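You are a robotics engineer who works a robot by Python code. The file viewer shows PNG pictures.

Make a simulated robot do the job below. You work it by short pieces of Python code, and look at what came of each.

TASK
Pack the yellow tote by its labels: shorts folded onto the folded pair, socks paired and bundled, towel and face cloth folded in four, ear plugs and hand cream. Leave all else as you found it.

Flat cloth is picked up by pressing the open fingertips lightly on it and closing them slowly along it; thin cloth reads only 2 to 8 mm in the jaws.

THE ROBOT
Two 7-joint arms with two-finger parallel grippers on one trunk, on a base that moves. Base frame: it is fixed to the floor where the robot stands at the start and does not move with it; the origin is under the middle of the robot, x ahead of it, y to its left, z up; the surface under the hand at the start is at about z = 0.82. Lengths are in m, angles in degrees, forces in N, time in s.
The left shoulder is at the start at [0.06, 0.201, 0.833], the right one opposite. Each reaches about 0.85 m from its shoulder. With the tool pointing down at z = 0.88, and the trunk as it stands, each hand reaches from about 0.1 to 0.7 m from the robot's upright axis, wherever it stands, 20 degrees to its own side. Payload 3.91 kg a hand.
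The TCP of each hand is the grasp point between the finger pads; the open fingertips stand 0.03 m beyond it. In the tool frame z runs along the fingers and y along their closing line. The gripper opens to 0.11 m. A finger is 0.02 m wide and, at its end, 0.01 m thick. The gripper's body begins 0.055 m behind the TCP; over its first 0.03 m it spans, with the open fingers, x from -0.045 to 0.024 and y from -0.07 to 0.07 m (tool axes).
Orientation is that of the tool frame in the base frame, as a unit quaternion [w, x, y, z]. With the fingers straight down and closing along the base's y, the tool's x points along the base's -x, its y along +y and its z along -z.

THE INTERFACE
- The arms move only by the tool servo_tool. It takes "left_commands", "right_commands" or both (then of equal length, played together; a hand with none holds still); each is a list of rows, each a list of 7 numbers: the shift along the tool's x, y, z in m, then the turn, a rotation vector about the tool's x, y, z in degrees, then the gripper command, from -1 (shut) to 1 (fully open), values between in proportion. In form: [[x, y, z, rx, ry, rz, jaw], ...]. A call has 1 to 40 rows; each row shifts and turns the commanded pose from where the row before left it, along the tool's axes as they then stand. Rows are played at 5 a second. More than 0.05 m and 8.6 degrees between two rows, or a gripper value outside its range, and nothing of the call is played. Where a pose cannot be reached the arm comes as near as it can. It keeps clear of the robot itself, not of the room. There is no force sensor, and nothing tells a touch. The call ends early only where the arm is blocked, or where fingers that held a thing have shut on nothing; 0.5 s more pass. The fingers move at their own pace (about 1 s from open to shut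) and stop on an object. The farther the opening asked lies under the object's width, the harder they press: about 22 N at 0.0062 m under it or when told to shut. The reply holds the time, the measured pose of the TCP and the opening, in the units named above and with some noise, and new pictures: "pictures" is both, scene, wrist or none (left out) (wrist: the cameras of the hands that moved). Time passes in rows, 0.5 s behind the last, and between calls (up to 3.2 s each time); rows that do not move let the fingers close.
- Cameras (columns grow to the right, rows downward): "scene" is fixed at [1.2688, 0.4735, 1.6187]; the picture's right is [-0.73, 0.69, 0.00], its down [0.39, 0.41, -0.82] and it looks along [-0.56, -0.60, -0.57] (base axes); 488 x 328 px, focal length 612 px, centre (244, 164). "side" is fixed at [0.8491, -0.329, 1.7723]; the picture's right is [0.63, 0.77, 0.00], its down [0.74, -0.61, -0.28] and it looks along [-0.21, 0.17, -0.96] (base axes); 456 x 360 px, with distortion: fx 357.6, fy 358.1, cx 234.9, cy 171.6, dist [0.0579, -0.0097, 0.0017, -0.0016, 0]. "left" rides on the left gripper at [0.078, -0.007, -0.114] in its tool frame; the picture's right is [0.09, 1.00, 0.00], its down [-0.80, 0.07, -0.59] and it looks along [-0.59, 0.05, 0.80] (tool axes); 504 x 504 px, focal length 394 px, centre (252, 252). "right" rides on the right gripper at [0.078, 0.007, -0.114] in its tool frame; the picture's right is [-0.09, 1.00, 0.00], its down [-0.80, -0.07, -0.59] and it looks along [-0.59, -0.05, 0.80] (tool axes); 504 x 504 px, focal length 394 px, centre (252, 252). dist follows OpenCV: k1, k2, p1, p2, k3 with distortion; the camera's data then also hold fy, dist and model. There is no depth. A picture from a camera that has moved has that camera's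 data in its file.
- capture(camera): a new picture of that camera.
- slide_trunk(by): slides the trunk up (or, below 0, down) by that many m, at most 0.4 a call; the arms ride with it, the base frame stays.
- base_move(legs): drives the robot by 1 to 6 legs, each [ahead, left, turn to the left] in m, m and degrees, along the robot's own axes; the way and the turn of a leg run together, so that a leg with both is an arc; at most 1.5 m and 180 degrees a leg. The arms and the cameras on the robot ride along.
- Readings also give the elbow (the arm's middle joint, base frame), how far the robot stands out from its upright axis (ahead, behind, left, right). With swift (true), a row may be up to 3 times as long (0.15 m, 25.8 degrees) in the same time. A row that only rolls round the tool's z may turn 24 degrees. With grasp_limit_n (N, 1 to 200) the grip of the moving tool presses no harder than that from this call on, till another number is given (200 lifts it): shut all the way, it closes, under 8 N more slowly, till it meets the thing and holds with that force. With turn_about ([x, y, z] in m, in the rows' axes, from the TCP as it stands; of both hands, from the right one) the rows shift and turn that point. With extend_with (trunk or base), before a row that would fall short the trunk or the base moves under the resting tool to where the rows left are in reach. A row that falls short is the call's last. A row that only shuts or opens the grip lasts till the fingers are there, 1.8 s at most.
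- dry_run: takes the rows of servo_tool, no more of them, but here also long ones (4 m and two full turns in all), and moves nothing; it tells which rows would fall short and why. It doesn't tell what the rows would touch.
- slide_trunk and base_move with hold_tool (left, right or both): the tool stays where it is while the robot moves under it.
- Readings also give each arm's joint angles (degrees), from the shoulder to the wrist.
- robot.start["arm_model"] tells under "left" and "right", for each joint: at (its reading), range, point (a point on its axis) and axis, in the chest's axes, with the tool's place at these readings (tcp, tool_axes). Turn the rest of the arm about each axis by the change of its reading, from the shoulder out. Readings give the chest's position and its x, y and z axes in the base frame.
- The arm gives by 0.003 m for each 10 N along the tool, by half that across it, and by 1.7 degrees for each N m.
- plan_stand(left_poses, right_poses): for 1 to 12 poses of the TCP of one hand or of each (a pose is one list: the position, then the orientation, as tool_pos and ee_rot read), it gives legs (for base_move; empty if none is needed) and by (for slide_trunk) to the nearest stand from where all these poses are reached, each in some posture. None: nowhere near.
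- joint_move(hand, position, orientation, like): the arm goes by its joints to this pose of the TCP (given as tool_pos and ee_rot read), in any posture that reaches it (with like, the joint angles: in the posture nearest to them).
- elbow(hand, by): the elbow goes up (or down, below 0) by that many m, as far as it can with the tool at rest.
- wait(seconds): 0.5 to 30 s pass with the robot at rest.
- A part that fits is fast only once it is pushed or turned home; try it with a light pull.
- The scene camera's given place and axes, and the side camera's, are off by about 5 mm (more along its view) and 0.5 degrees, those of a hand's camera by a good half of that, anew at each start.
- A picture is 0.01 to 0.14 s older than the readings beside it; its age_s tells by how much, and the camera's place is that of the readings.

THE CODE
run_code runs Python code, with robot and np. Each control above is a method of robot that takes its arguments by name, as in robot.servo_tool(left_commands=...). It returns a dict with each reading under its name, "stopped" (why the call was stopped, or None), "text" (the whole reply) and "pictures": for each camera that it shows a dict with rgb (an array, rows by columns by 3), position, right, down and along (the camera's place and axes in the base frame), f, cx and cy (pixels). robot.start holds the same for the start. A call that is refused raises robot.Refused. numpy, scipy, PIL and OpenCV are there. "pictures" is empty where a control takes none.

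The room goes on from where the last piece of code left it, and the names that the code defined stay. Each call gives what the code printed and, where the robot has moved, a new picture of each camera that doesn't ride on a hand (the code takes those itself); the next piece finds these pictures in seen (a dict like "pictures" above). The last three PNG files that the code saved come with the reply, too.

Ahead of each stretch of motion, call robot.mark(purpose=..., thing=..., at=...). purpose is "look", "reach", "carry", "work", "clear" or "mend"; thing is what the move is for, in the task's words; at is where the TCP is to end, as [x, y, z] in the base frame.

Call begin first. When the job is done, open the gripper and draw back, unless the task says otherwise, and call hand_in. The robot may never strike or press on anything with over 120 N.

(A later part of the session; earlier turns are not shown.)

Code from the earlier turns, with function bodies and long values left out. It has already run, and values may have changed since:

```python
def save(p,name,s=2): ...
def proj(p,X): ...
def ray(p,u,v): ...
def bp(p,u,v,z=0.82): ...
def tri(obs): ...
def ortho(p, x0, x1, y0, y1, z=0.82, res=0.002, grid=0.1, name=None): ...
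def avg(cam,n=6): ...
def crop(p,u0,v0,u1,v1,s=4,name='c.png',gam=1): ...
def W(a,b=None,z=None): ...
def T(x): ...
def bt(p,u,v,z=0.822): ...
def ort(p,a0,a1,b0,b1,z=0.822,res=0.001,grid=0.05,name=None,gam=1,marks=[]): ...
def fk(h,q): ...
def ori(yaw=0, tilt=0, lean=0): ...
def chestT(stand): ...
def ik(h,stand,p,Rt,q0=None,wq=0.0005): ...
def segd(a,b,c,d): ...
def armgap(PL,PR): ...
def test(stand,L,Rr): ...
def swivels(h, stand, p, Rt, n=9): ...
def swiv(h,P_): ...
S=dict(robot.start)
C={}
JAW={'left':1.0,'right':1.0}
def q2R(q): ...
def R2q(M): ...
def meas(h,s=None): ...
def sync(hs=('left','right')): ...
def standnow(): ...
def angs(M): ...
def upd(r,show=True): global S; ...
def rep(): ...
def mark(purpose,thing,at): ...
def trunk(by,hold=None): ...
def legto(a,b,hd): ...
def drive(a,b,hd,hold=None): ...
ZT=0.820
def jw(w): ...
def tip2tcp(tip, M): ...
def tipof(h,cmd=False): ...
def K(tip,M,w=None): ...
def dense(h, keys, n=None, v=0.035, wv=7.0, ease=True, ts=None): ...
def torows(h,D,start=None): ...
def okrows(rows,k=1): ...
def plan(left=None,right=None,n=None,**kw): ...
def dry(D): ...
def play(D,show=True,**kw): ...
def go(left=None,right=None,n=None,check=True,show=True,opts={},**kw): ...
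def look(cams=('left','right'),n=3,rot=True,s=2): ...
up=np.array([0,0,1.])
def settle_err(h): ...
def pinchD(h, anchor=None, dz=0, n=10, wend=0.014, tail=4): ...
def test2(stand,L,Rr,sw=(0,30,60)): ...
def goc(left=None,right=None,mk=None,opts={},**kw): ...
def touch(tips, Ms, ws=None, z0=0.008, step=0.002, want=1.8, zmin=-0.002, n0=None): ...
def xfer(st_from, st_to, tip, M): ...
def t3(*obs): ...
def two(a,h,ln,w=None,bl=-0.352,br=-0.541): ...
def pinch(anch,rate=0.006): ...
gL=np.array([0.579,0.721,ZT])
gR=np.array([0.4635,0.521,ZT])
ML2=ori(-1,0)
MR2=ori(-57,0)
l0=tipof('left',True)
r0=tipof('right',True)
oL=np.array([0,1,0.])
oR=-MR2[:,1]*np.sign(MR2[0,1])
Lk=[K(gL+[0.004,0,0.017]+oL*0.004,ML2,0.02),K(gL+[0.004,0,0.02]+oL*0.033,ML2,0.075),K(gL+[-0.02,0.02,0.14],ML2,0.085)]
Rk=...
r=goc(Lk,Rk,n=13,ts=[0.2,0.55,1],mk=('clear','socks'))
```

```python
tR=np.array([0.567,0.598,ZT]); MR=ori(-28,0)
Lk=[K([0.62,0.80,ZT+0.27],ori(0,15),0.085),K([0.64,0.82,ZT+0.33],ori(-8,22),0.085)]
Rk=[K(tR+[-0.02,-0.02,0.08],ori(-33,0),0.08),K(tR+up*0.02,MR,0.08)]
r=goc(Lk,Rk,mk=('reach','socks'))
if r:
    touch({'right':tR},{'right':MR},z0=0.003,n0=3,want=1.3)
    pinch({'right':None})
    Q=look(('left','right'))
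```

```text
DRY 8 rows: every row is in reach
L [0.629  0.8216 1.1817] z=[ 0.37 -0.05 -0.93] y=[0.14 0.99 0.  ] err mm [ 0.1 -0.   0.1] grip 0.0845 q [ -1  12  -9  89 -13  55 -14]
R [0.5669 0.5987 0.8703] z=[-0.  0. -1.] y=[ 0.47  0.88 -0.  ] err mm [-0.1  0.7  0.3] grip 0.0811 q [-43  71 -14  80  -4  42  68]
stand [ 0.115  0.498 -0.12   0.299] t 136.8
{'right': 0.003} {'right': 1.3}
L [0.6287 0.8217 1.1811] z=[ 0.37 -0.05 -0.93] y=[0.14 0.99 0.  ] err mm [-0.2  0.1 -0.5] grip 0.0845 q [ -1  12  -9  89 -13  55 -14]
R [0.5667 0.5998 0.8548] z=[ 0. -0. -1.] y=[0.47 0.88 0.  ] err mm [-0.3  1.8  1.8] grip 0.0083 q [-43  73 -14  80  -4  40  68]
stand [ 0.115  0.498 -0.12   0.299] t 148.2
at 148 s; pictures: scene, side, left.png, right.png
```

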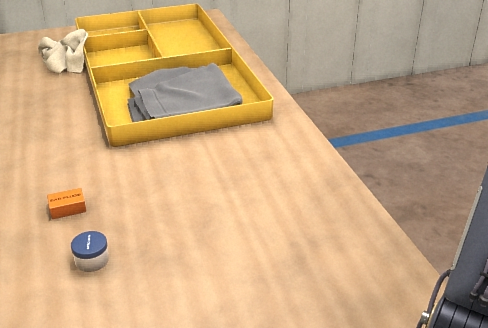

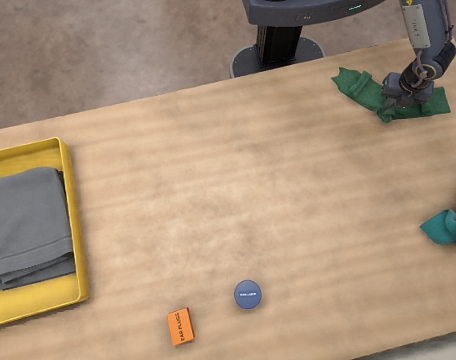

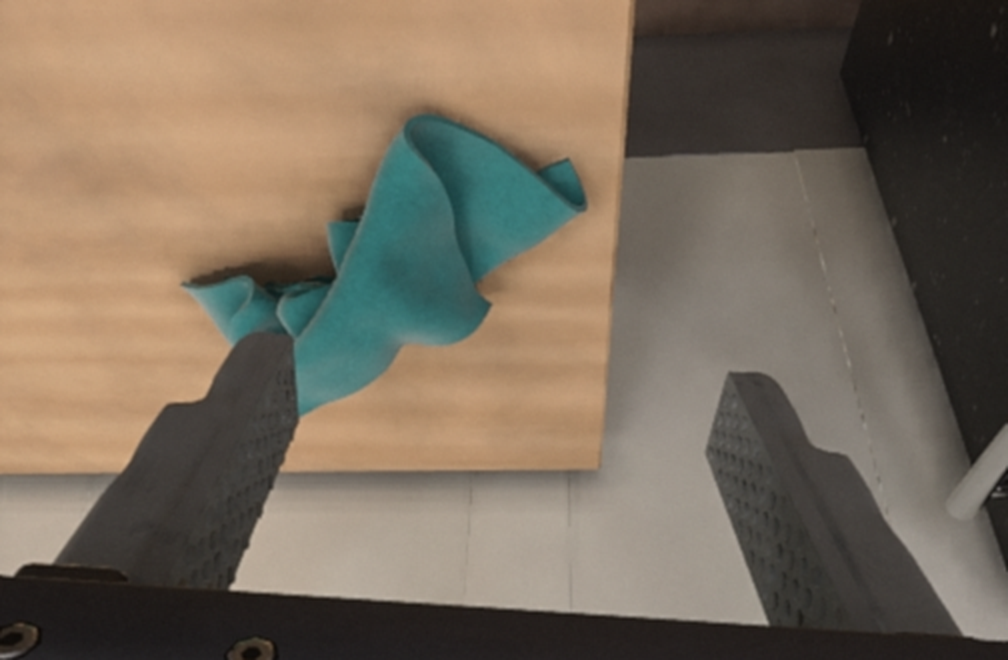

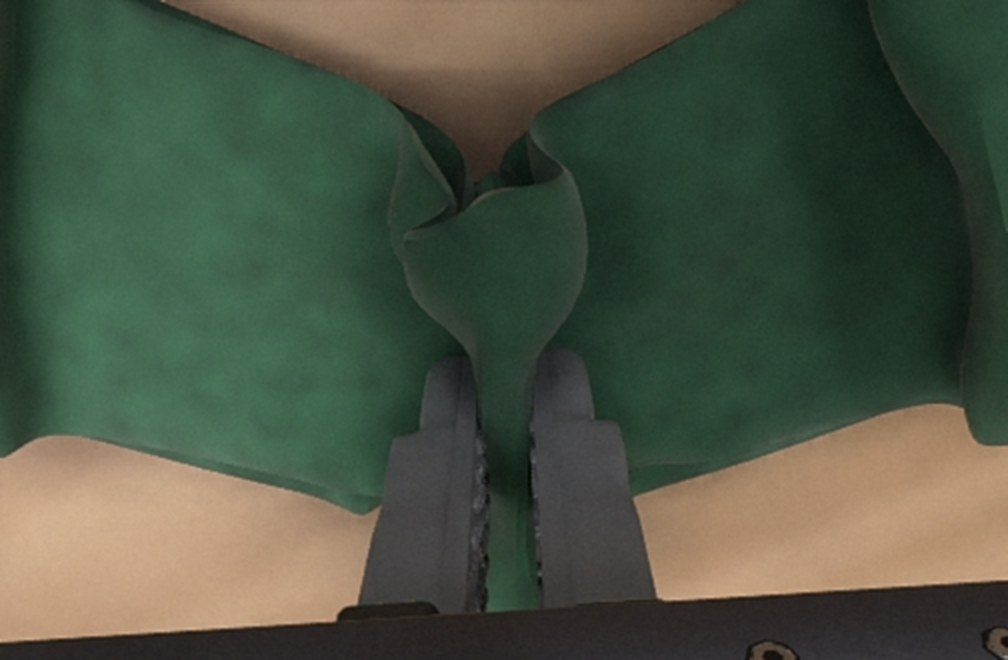

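```python
PTow1=Q['left']
Rk=[K([0.572,0.594,ZT+0.12],MR),K([0.62,0.53,ZT+0.22],MR)]
r=goc(None,Rk,n=12,mk=('work','socks'))
if r: Q=look(('right','side','scene'))
```

```text
DRY 12 rows: every row is in reach
L [0.6288 0.8217 1.1811] z=[ 0.37 -0.05 -0.93] y=[0.14 0.99 0.  ] err mm [-0.1  0.1 -0.5] grip 0.0845 q [ -1  12  -9  89 -13  55 -14]
R [0.6193 0.5313 1.0708] z=[ 0. -0. -1.] y=[0.47 0.88 0.  ] err mm [-0.7  1.3  0.8] grip 0.0083 q [-41  50 -16  73  -6  68  60]
stand [ 0.115  0.498 -0.12   0.299] t 151.1
at 152 s; pictures: scene, side, right.png, side.png, scene.png
```

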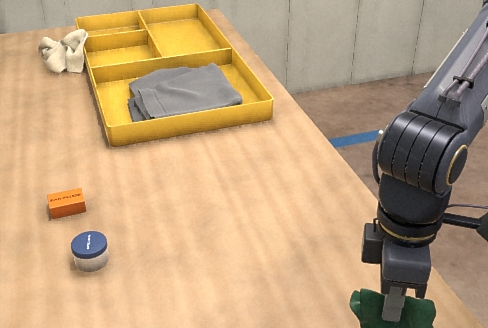

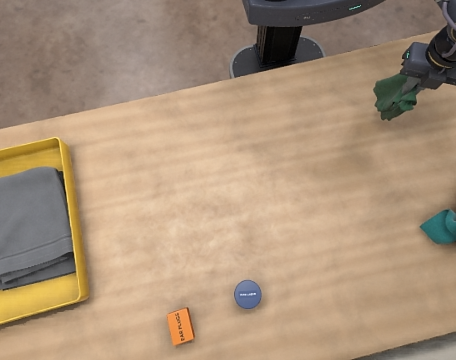

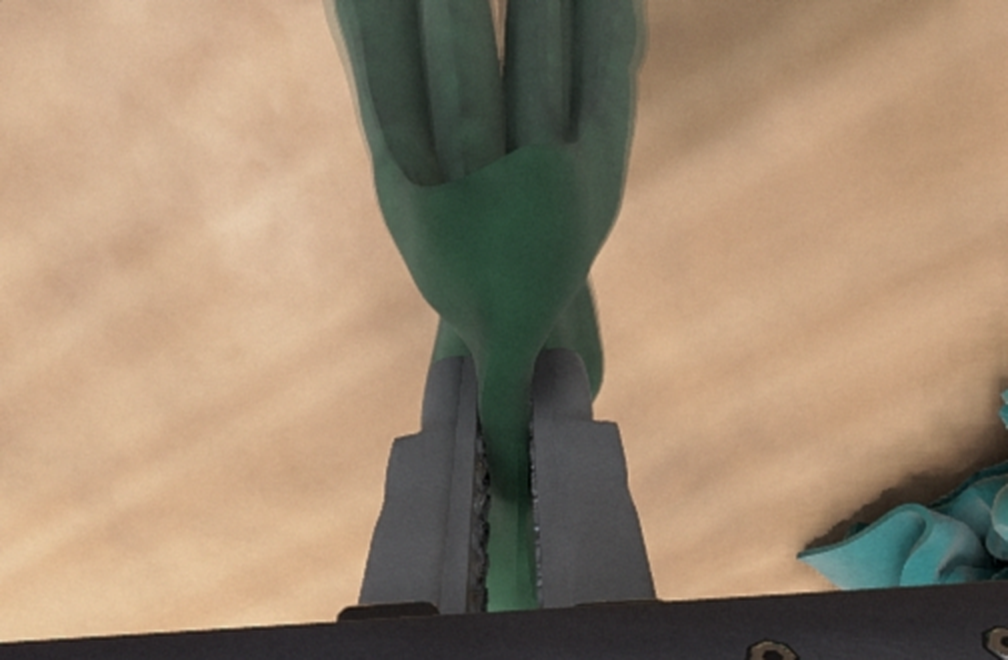

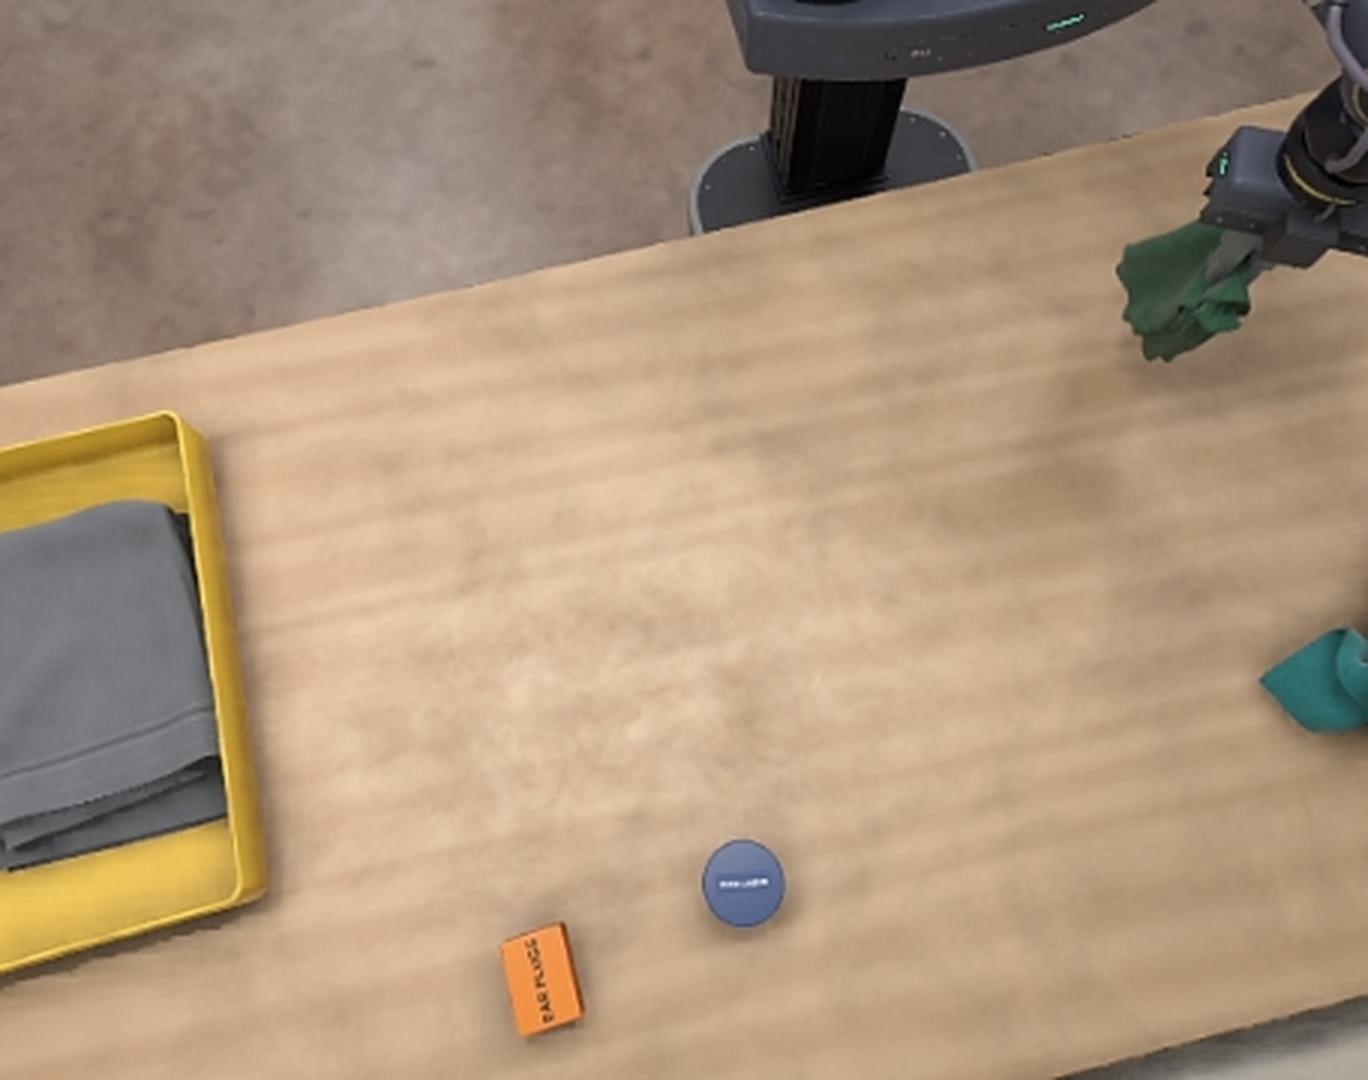

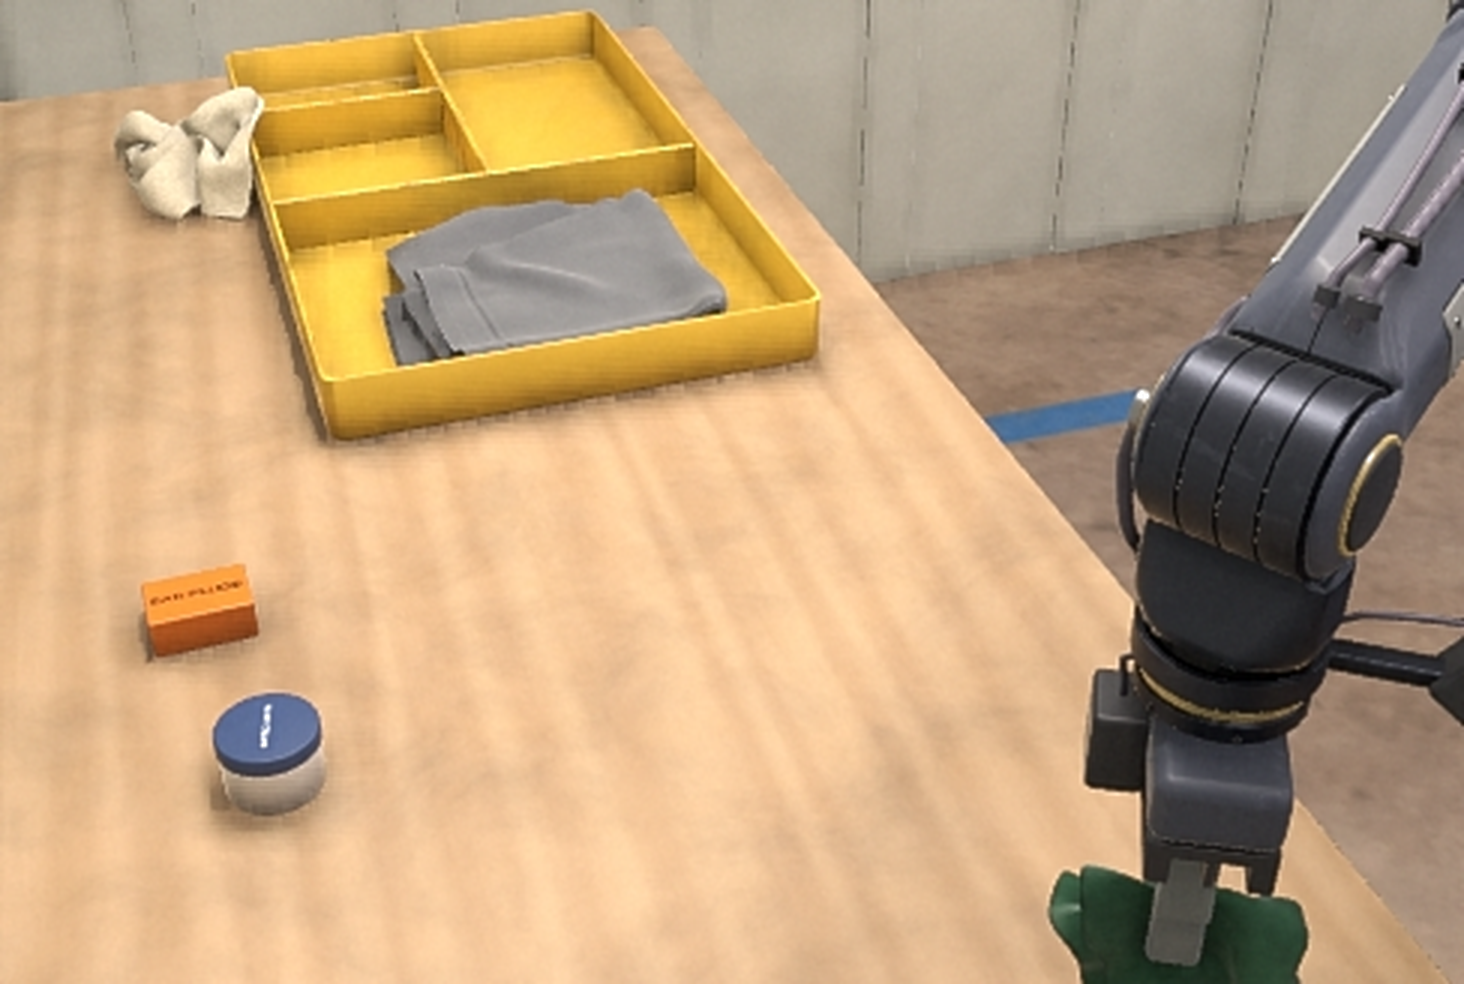

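```python
Rk=[K([0.622,0.51,ZT+0.18],ori(-28,0,8)),K([0.61,0.445,ZT+0.15],ori(-28,0,15)),K([0.59,0.36,ZT+0.085],ori(-28,0,27)),K([0.573,0.285,ZT+0.028],ori(-28,0,38))]
r=goc(None,Rk,n=17,mk=('work','socks'))
if r: Q=look(('right','side'))
```

```text
DRY 17 rows: every row is in reach
L [0.6288 0.8202 1.1814] z=[ 0.37 -0.05 -0.93] y=[0.14 0.99 0.  ] err mm [-0.  -1.4 -0.2] grip 0.0845 q [ -1  12  -9  89 -13  55 -14]
R [0.5641 0.2687 0.8721] z=[ 0.29  0.55 -0.79] y=[0.37 0.69 0.62] err mm [-0.3  0.   0.5] grip 0.0081 q [ 47  48  26 111   6  16 -10]
stand [ 0.115  0.498 -0.12   0.299] t 155.9
at 156 s; pictures: scene, side, right.png, side.png
```

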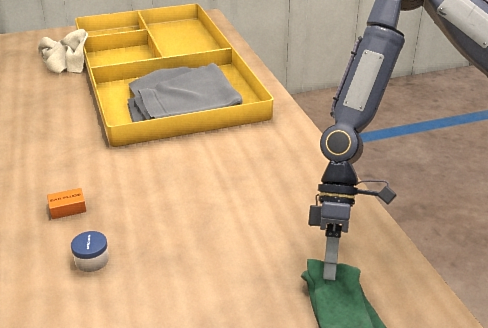

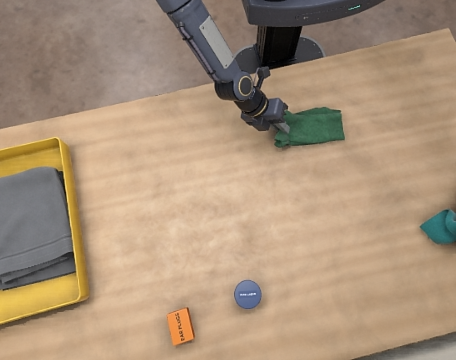

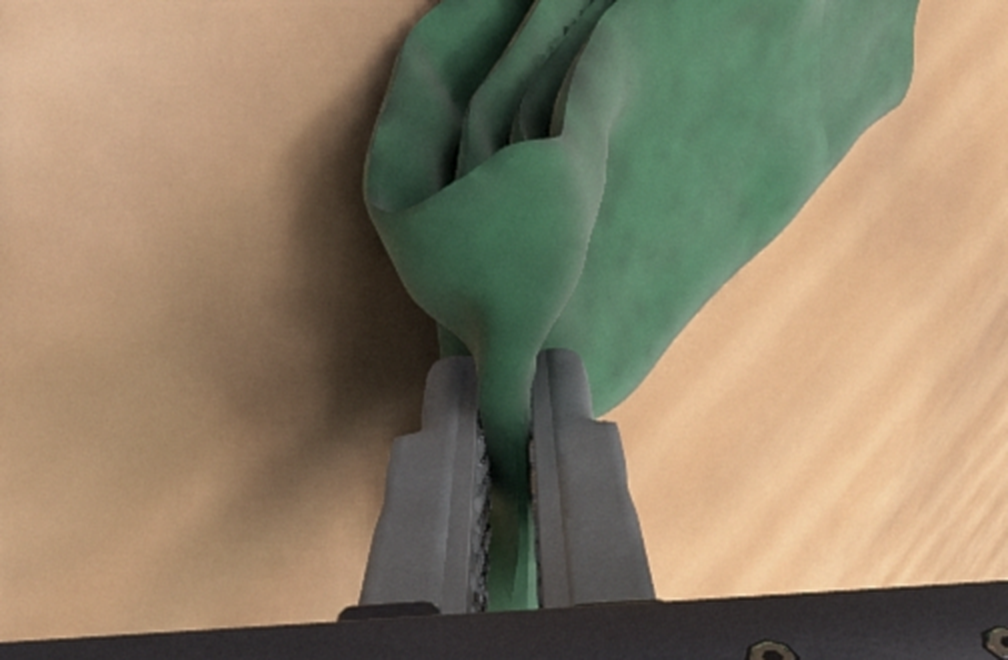

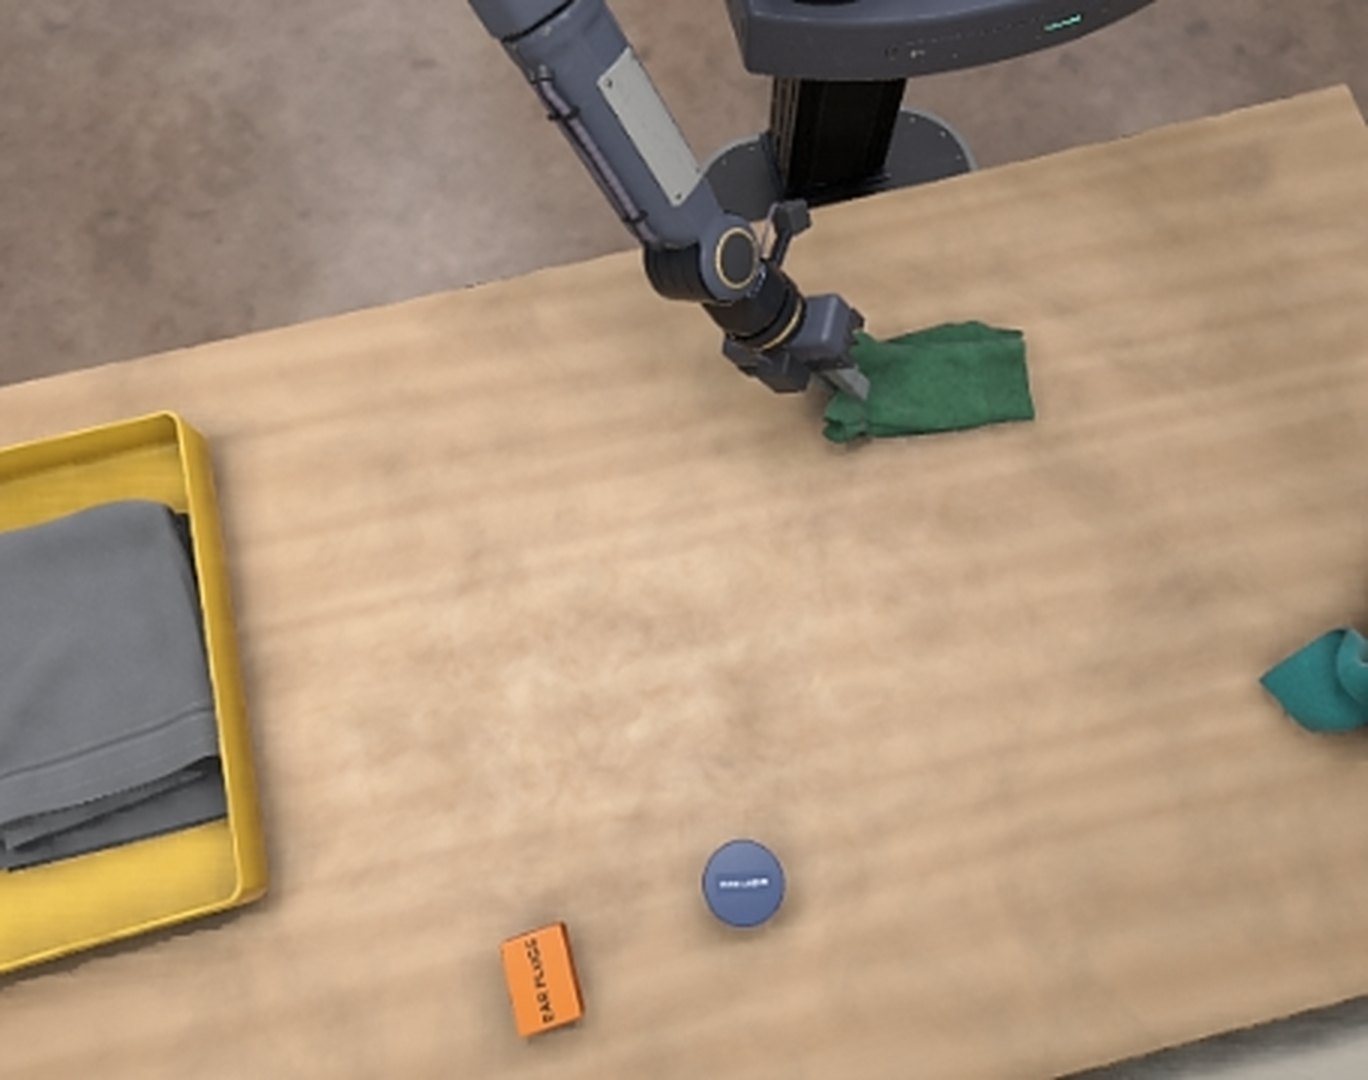

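```python
t=tipof('right',True); M=C['right'][1]
Rk=[K(t,M,0.045),K(t-M[:,2]*0.055+up*0.01,ori(-25,0,30),0.06),K([0.58,0.345,ZT+0.10],ori(-10,0,0),0.10)]
r=goc(None,Rk,n=14,ts=[0.25,0.5,1],mk=('reach','socks'))
if r:
    Q=look(('right','side'))
    ort(Q['side'],0.42,0.75,0.15,0.55,z=0.83,res=0.0004,name='side.png',gam=0.8)
    ort(Q['right'],0.42,0.75,0.15,0.55,z=0.83,res=0.0004,name='o2.png',gam=0.8)
```

```text
DRY 14 rows: every row is in reach
L [0.6288 0.8209 1.1813] z=[ 0.37 -0.05 -0.93] y=[0.14 0.99 0.  ] err mm [-0.1 -0.6 -0.3] grip 0.0845 q [ -1  12  -9  89 -13  56 -14]
R [0.5796 0.3462 0.9507] z=[-0. -0. -1.] y=[ 0.17  0.98 -0.01] err mm [-0.4  1.2  0.7] grip 0.0983 q [-12  41  -6 103 -25  42  37]
stand [ 0.115  0.498 -0.12   0.298] t 164.6
at 165 s; pictures: scene, side, right.png, side.png, o2.png
```

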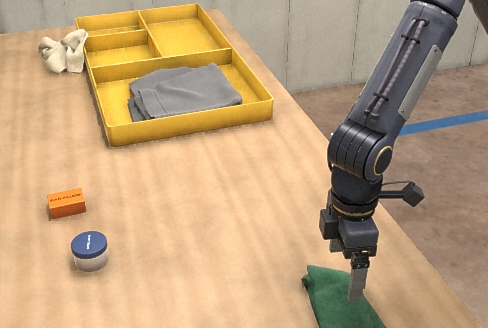

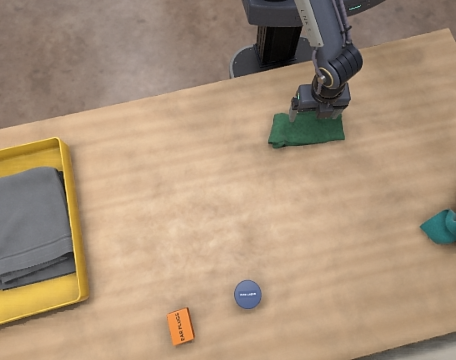

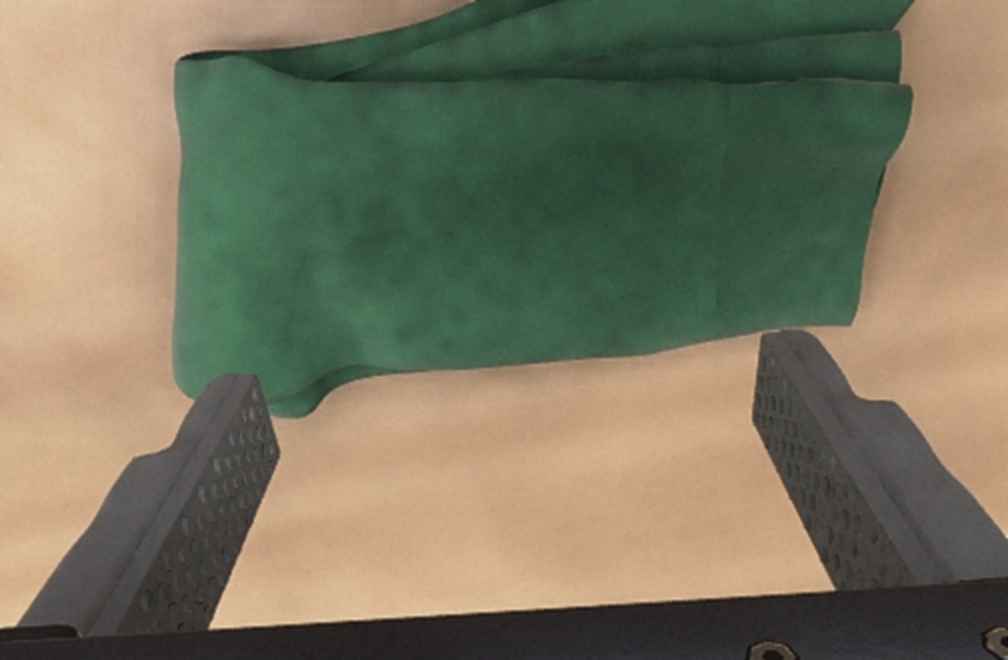

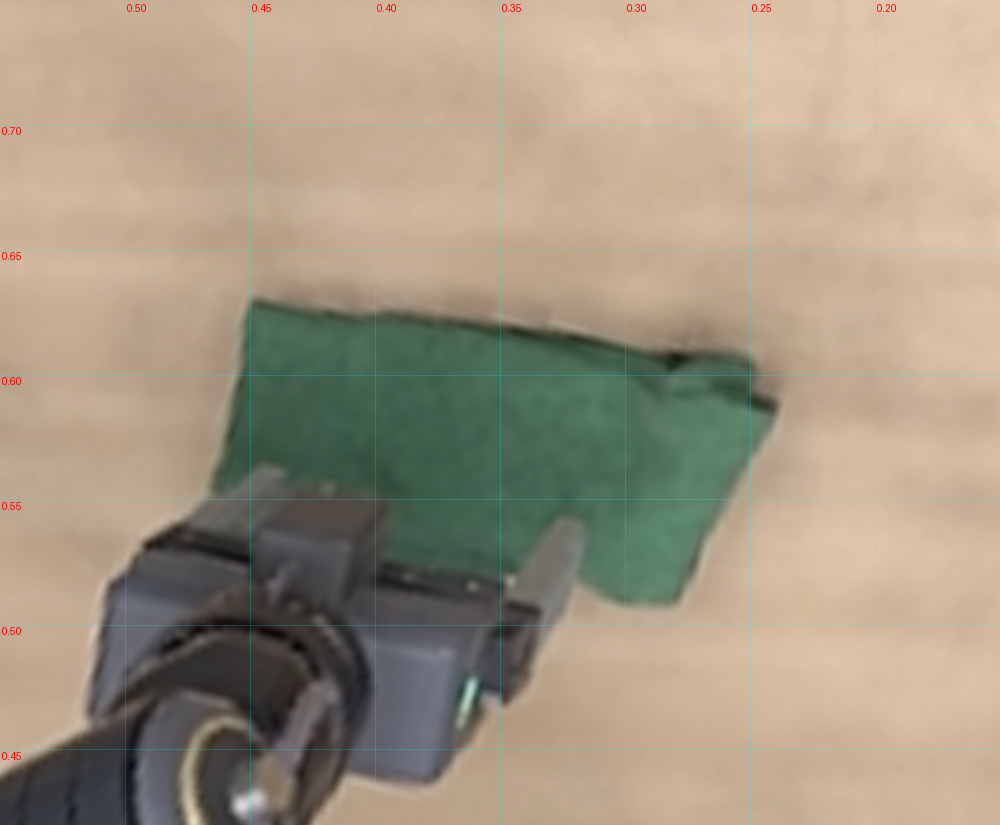

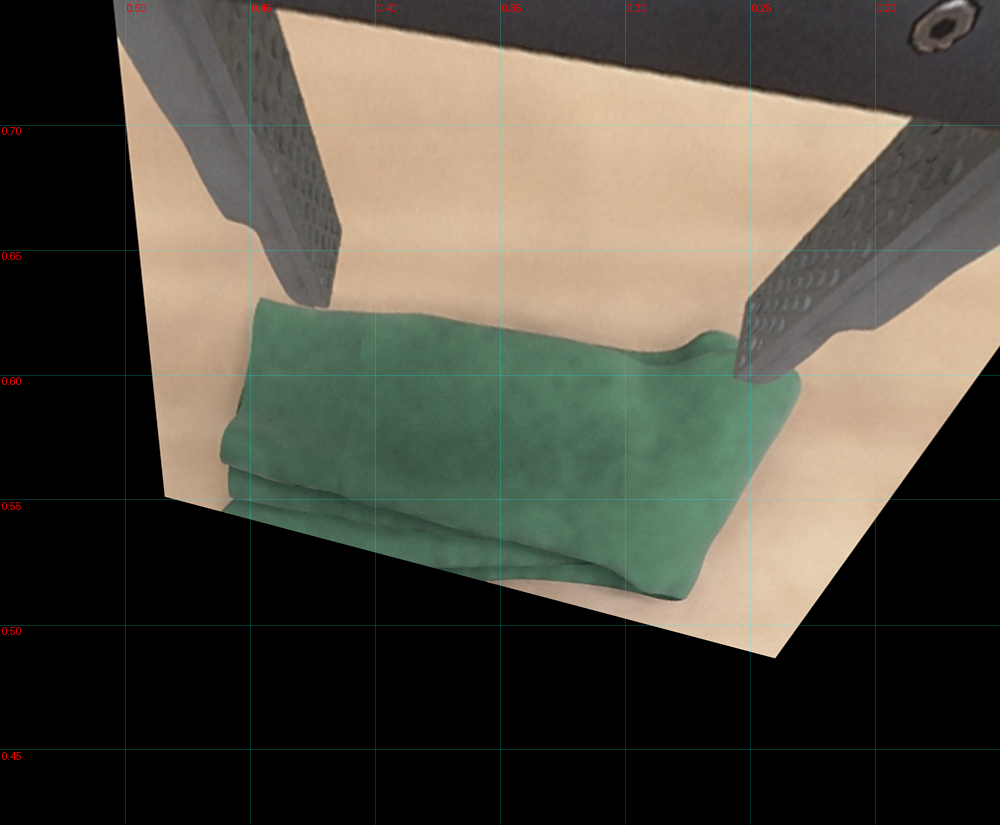

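```python
tR=np.array([0.570,0.356,ZT]); MR=ori(-9,0)
touch({'right':tR},{'right':MR},{'right':0.10},z0=0.007,n0=6,want=1.5)
mark('work','socks',C['right'][0])
pinch({'right':None})
Q=look(('right','side'))
```

```text
{'right': 0.007} {'right': 0.9}
{'right': 0.005} {'right': 2.0}
L [0.6287 0.8211 1.1813] z=[ 0.37 -0.05 -0.93] y=[0.14 0.99 0.  ] err mm [-0.2 -0.4 -0.3] grip 0.0845 q [ -1  12  -9  89 -13  56 -14]
R [0.5702 0.3568 0.8584] z=[ 0. -0. -1.] y=[ 0.15  0.99 -0.  ] err mm [0.2 0.8 3.4] grip 0.0151 q [-12  54  -9 103 -28  28  40]
stand [ 0.115  0.498 -0.12   0.298] t 174.1
at 174 s; pictures: scene, side, right.png, side.png
```

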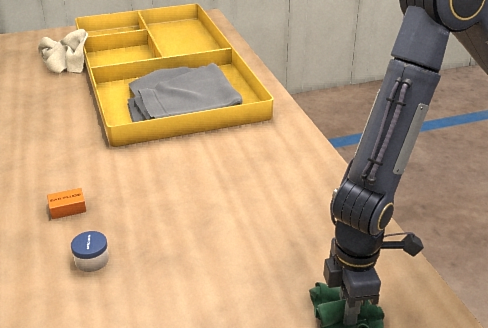

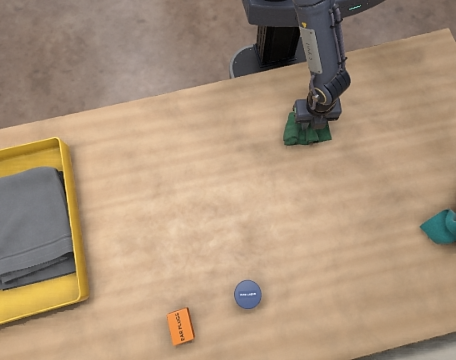

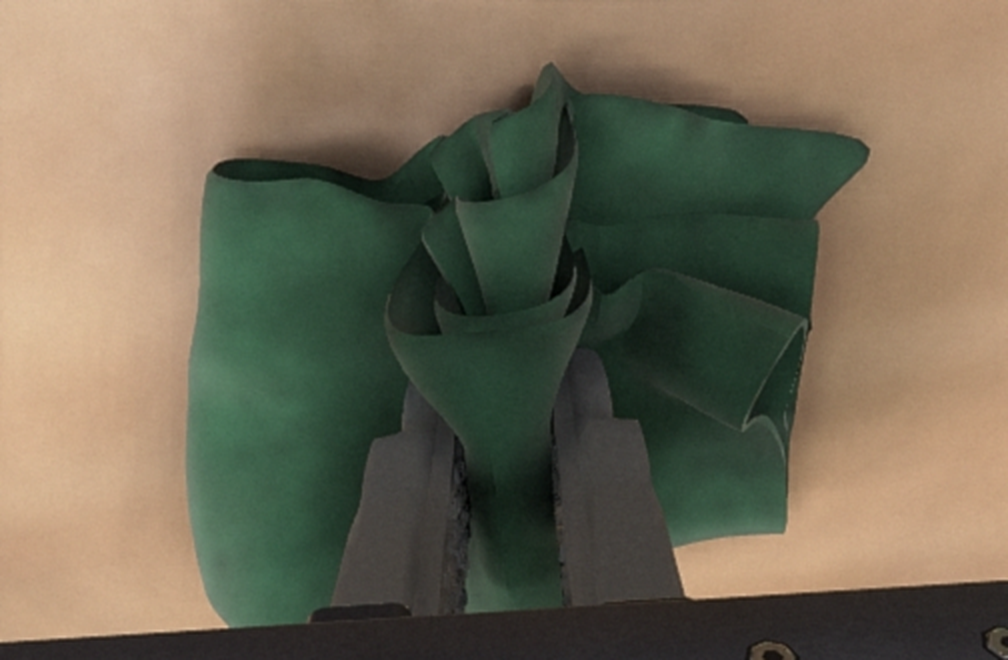

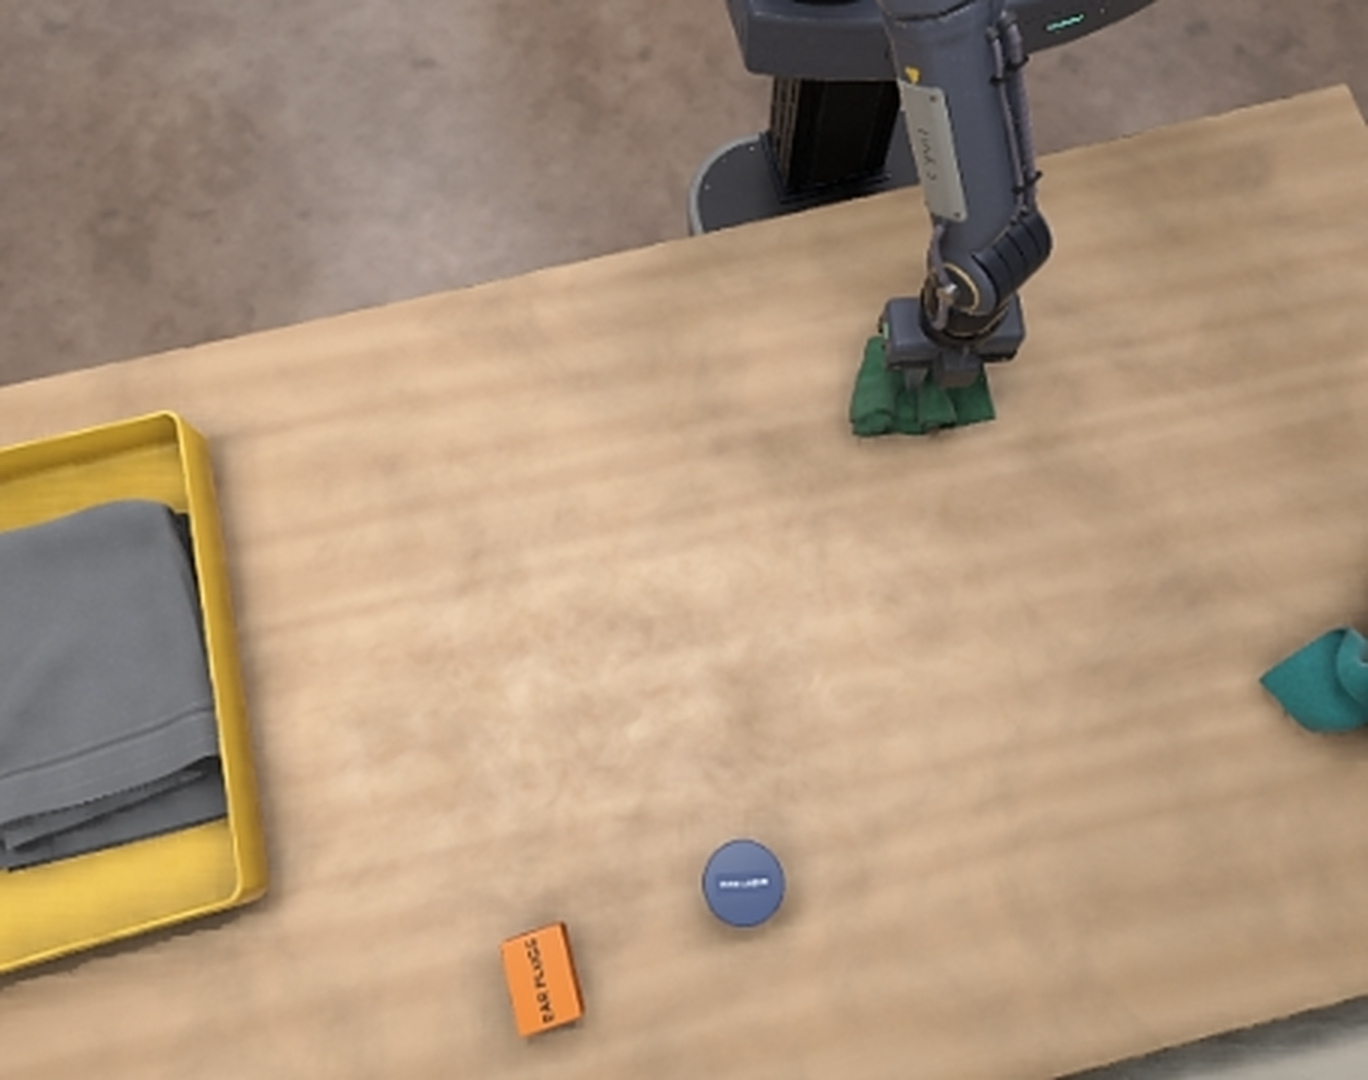

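```python
r=goc(None,[K([0.58,0.35,ZT+0.10],MR),K([0.62,0.33,ZT+0.20],ori(-5,0))],n=10,mk=('carry','socks'))
Q=look(('right',))
PTow1=avg('left',8)
crop(PTow1,70,35,320,225,5,'c.png',0.7)
ort(PTow1,0.72,1.12,0.48,0.92,z=0.83,res=0.0005,name='o1.png',gam=0.7)
```

```text
DRY 10 rows: every row is in reach
L [0.6288 0.8209 1.1813] z=[ 0.37 -0.05 -0.93] y=[0.14 0.99 0.  ] err mm [-0.1 -0.6 -0.3] grip 0.0845 q [ -1  12  -9  89 -13  56 -14]
R [0.6193 0.3303 1.0505] z=[-0.  0. -1.] y=[0.09 1.   0.  ] err mm [-0.7  0.3  0.5] grip 0.0146 q [-12  34  -3  90 -21  61  25]
stand [ 0.115  0.498 -0.12   0.298] t 176.6
at 177 s; pictures: scene, side, right.png, c.png, o1.png
```

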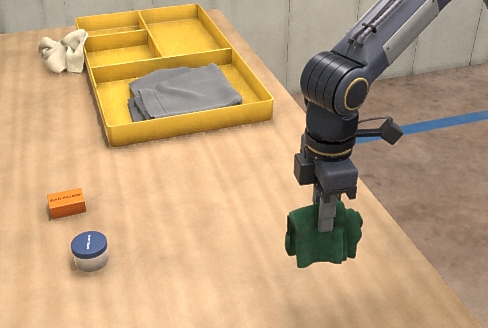

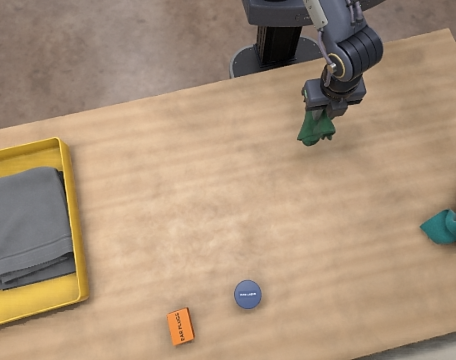

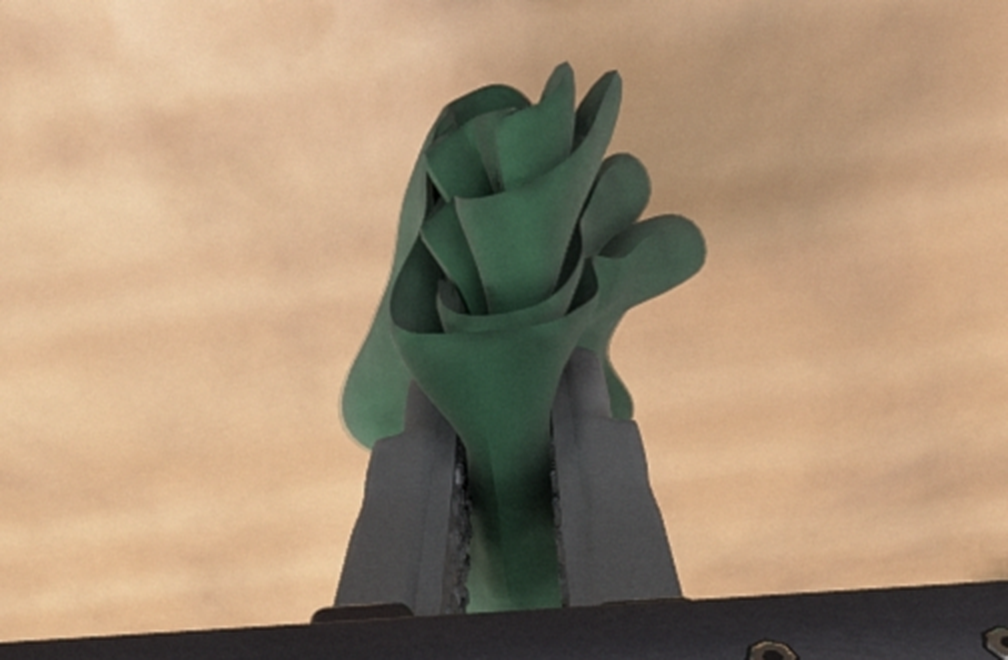

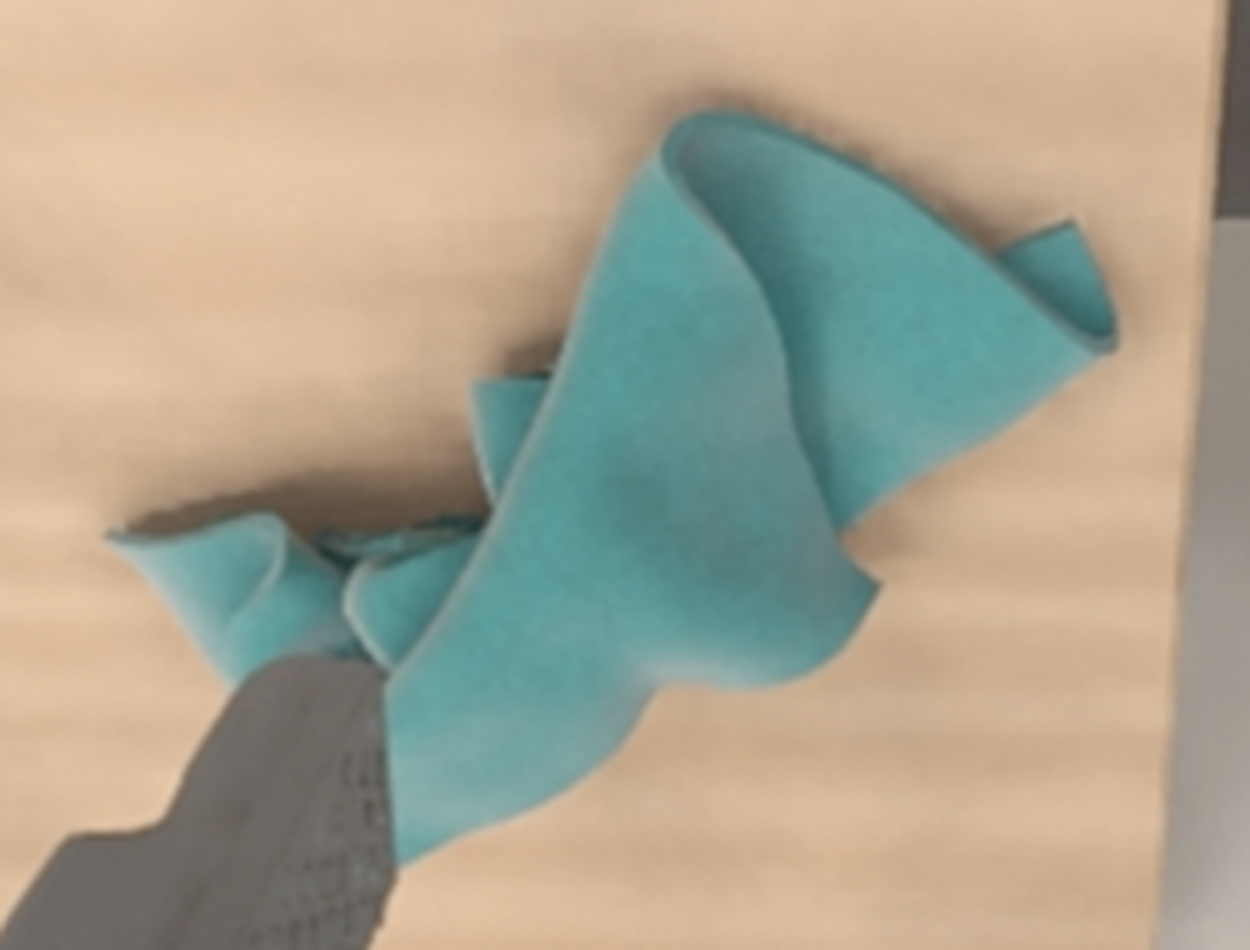

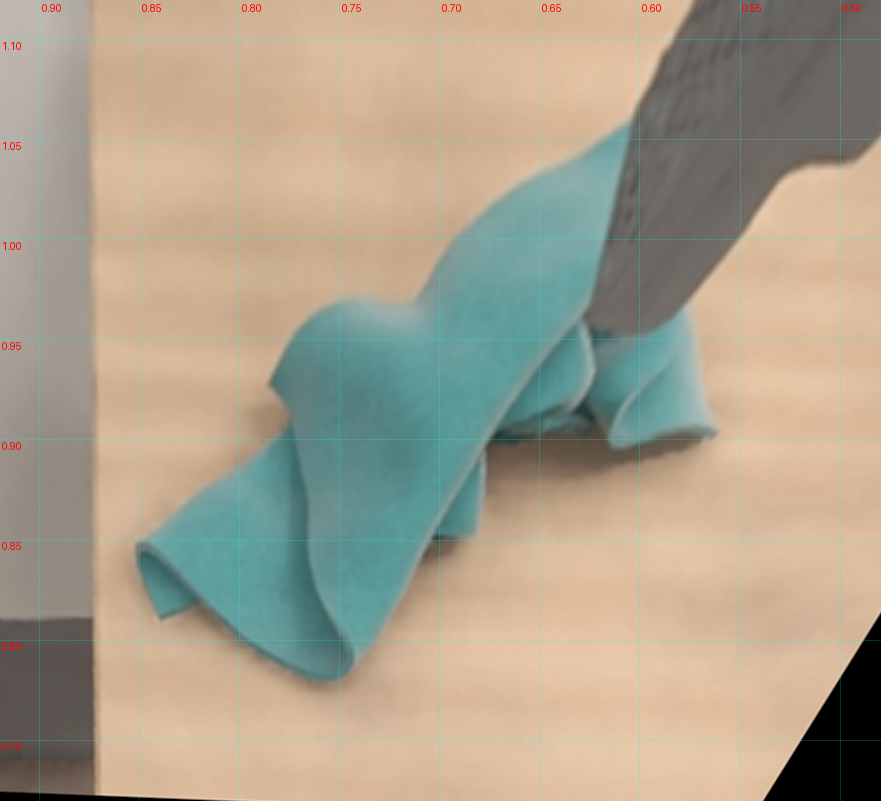

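```python
mark('carry','socks',[0.77,-0.70,0.92])
drive(0.15,-0.53,0)
r=goc(None,[K([0.75,-0.70,ZT+0.17],ori(0,0)),K([0.77,-0.70,ZT+0.10],ori(0,0,5))],n=9,mk=('carry','socks'))
Q=look(('right','scene'))
```

```text
leg [ 0.036 -1.028  0.12 ]
L [ 0.6631 -0.202   1.1811] z=[ 0.37 -0.05 -0.93] y=[0.14 0.99 0.  ] err mm [0. 0. 0.] grip 0.0845 q [ -1  12  -9  89 -13  56 -14]
R [ 0.654  -0.6923  1.0505] z=[ 0.  0. -1.] y=[0.09 1.   0.  ] err mm [0. 0. 0.] grip 0.0146 q [-12  34  -3  90 -21  61  25]
stand [ 0.152 -0.528 -0.12   0.298] t 182.6
DRY 9 rows: every row is in reach
L [ 0.6629 -0.2023  1.1813] z=[ 0.37 -0.05 -0.93] y=[0.14 0.99 0.  ] err mm [-0.2 -0.3  0.2] grip 0.0845 q [ -1  12  -9  89 -13  56 -14]
R [ 0.7693 -0.703   0.9495] z=[ 0.    0.09 -1.  ] y=[0.   1.   0.09] err mm [-0.7 -0.4 -0.4] grip 0.0146 q [ -2  58   0  62 -17  61  10]
stand [ 0.152 -0.528 -0.12   0.298] t 185.0
at 186 s; pictures: scene, side, right.png, scene.png
```

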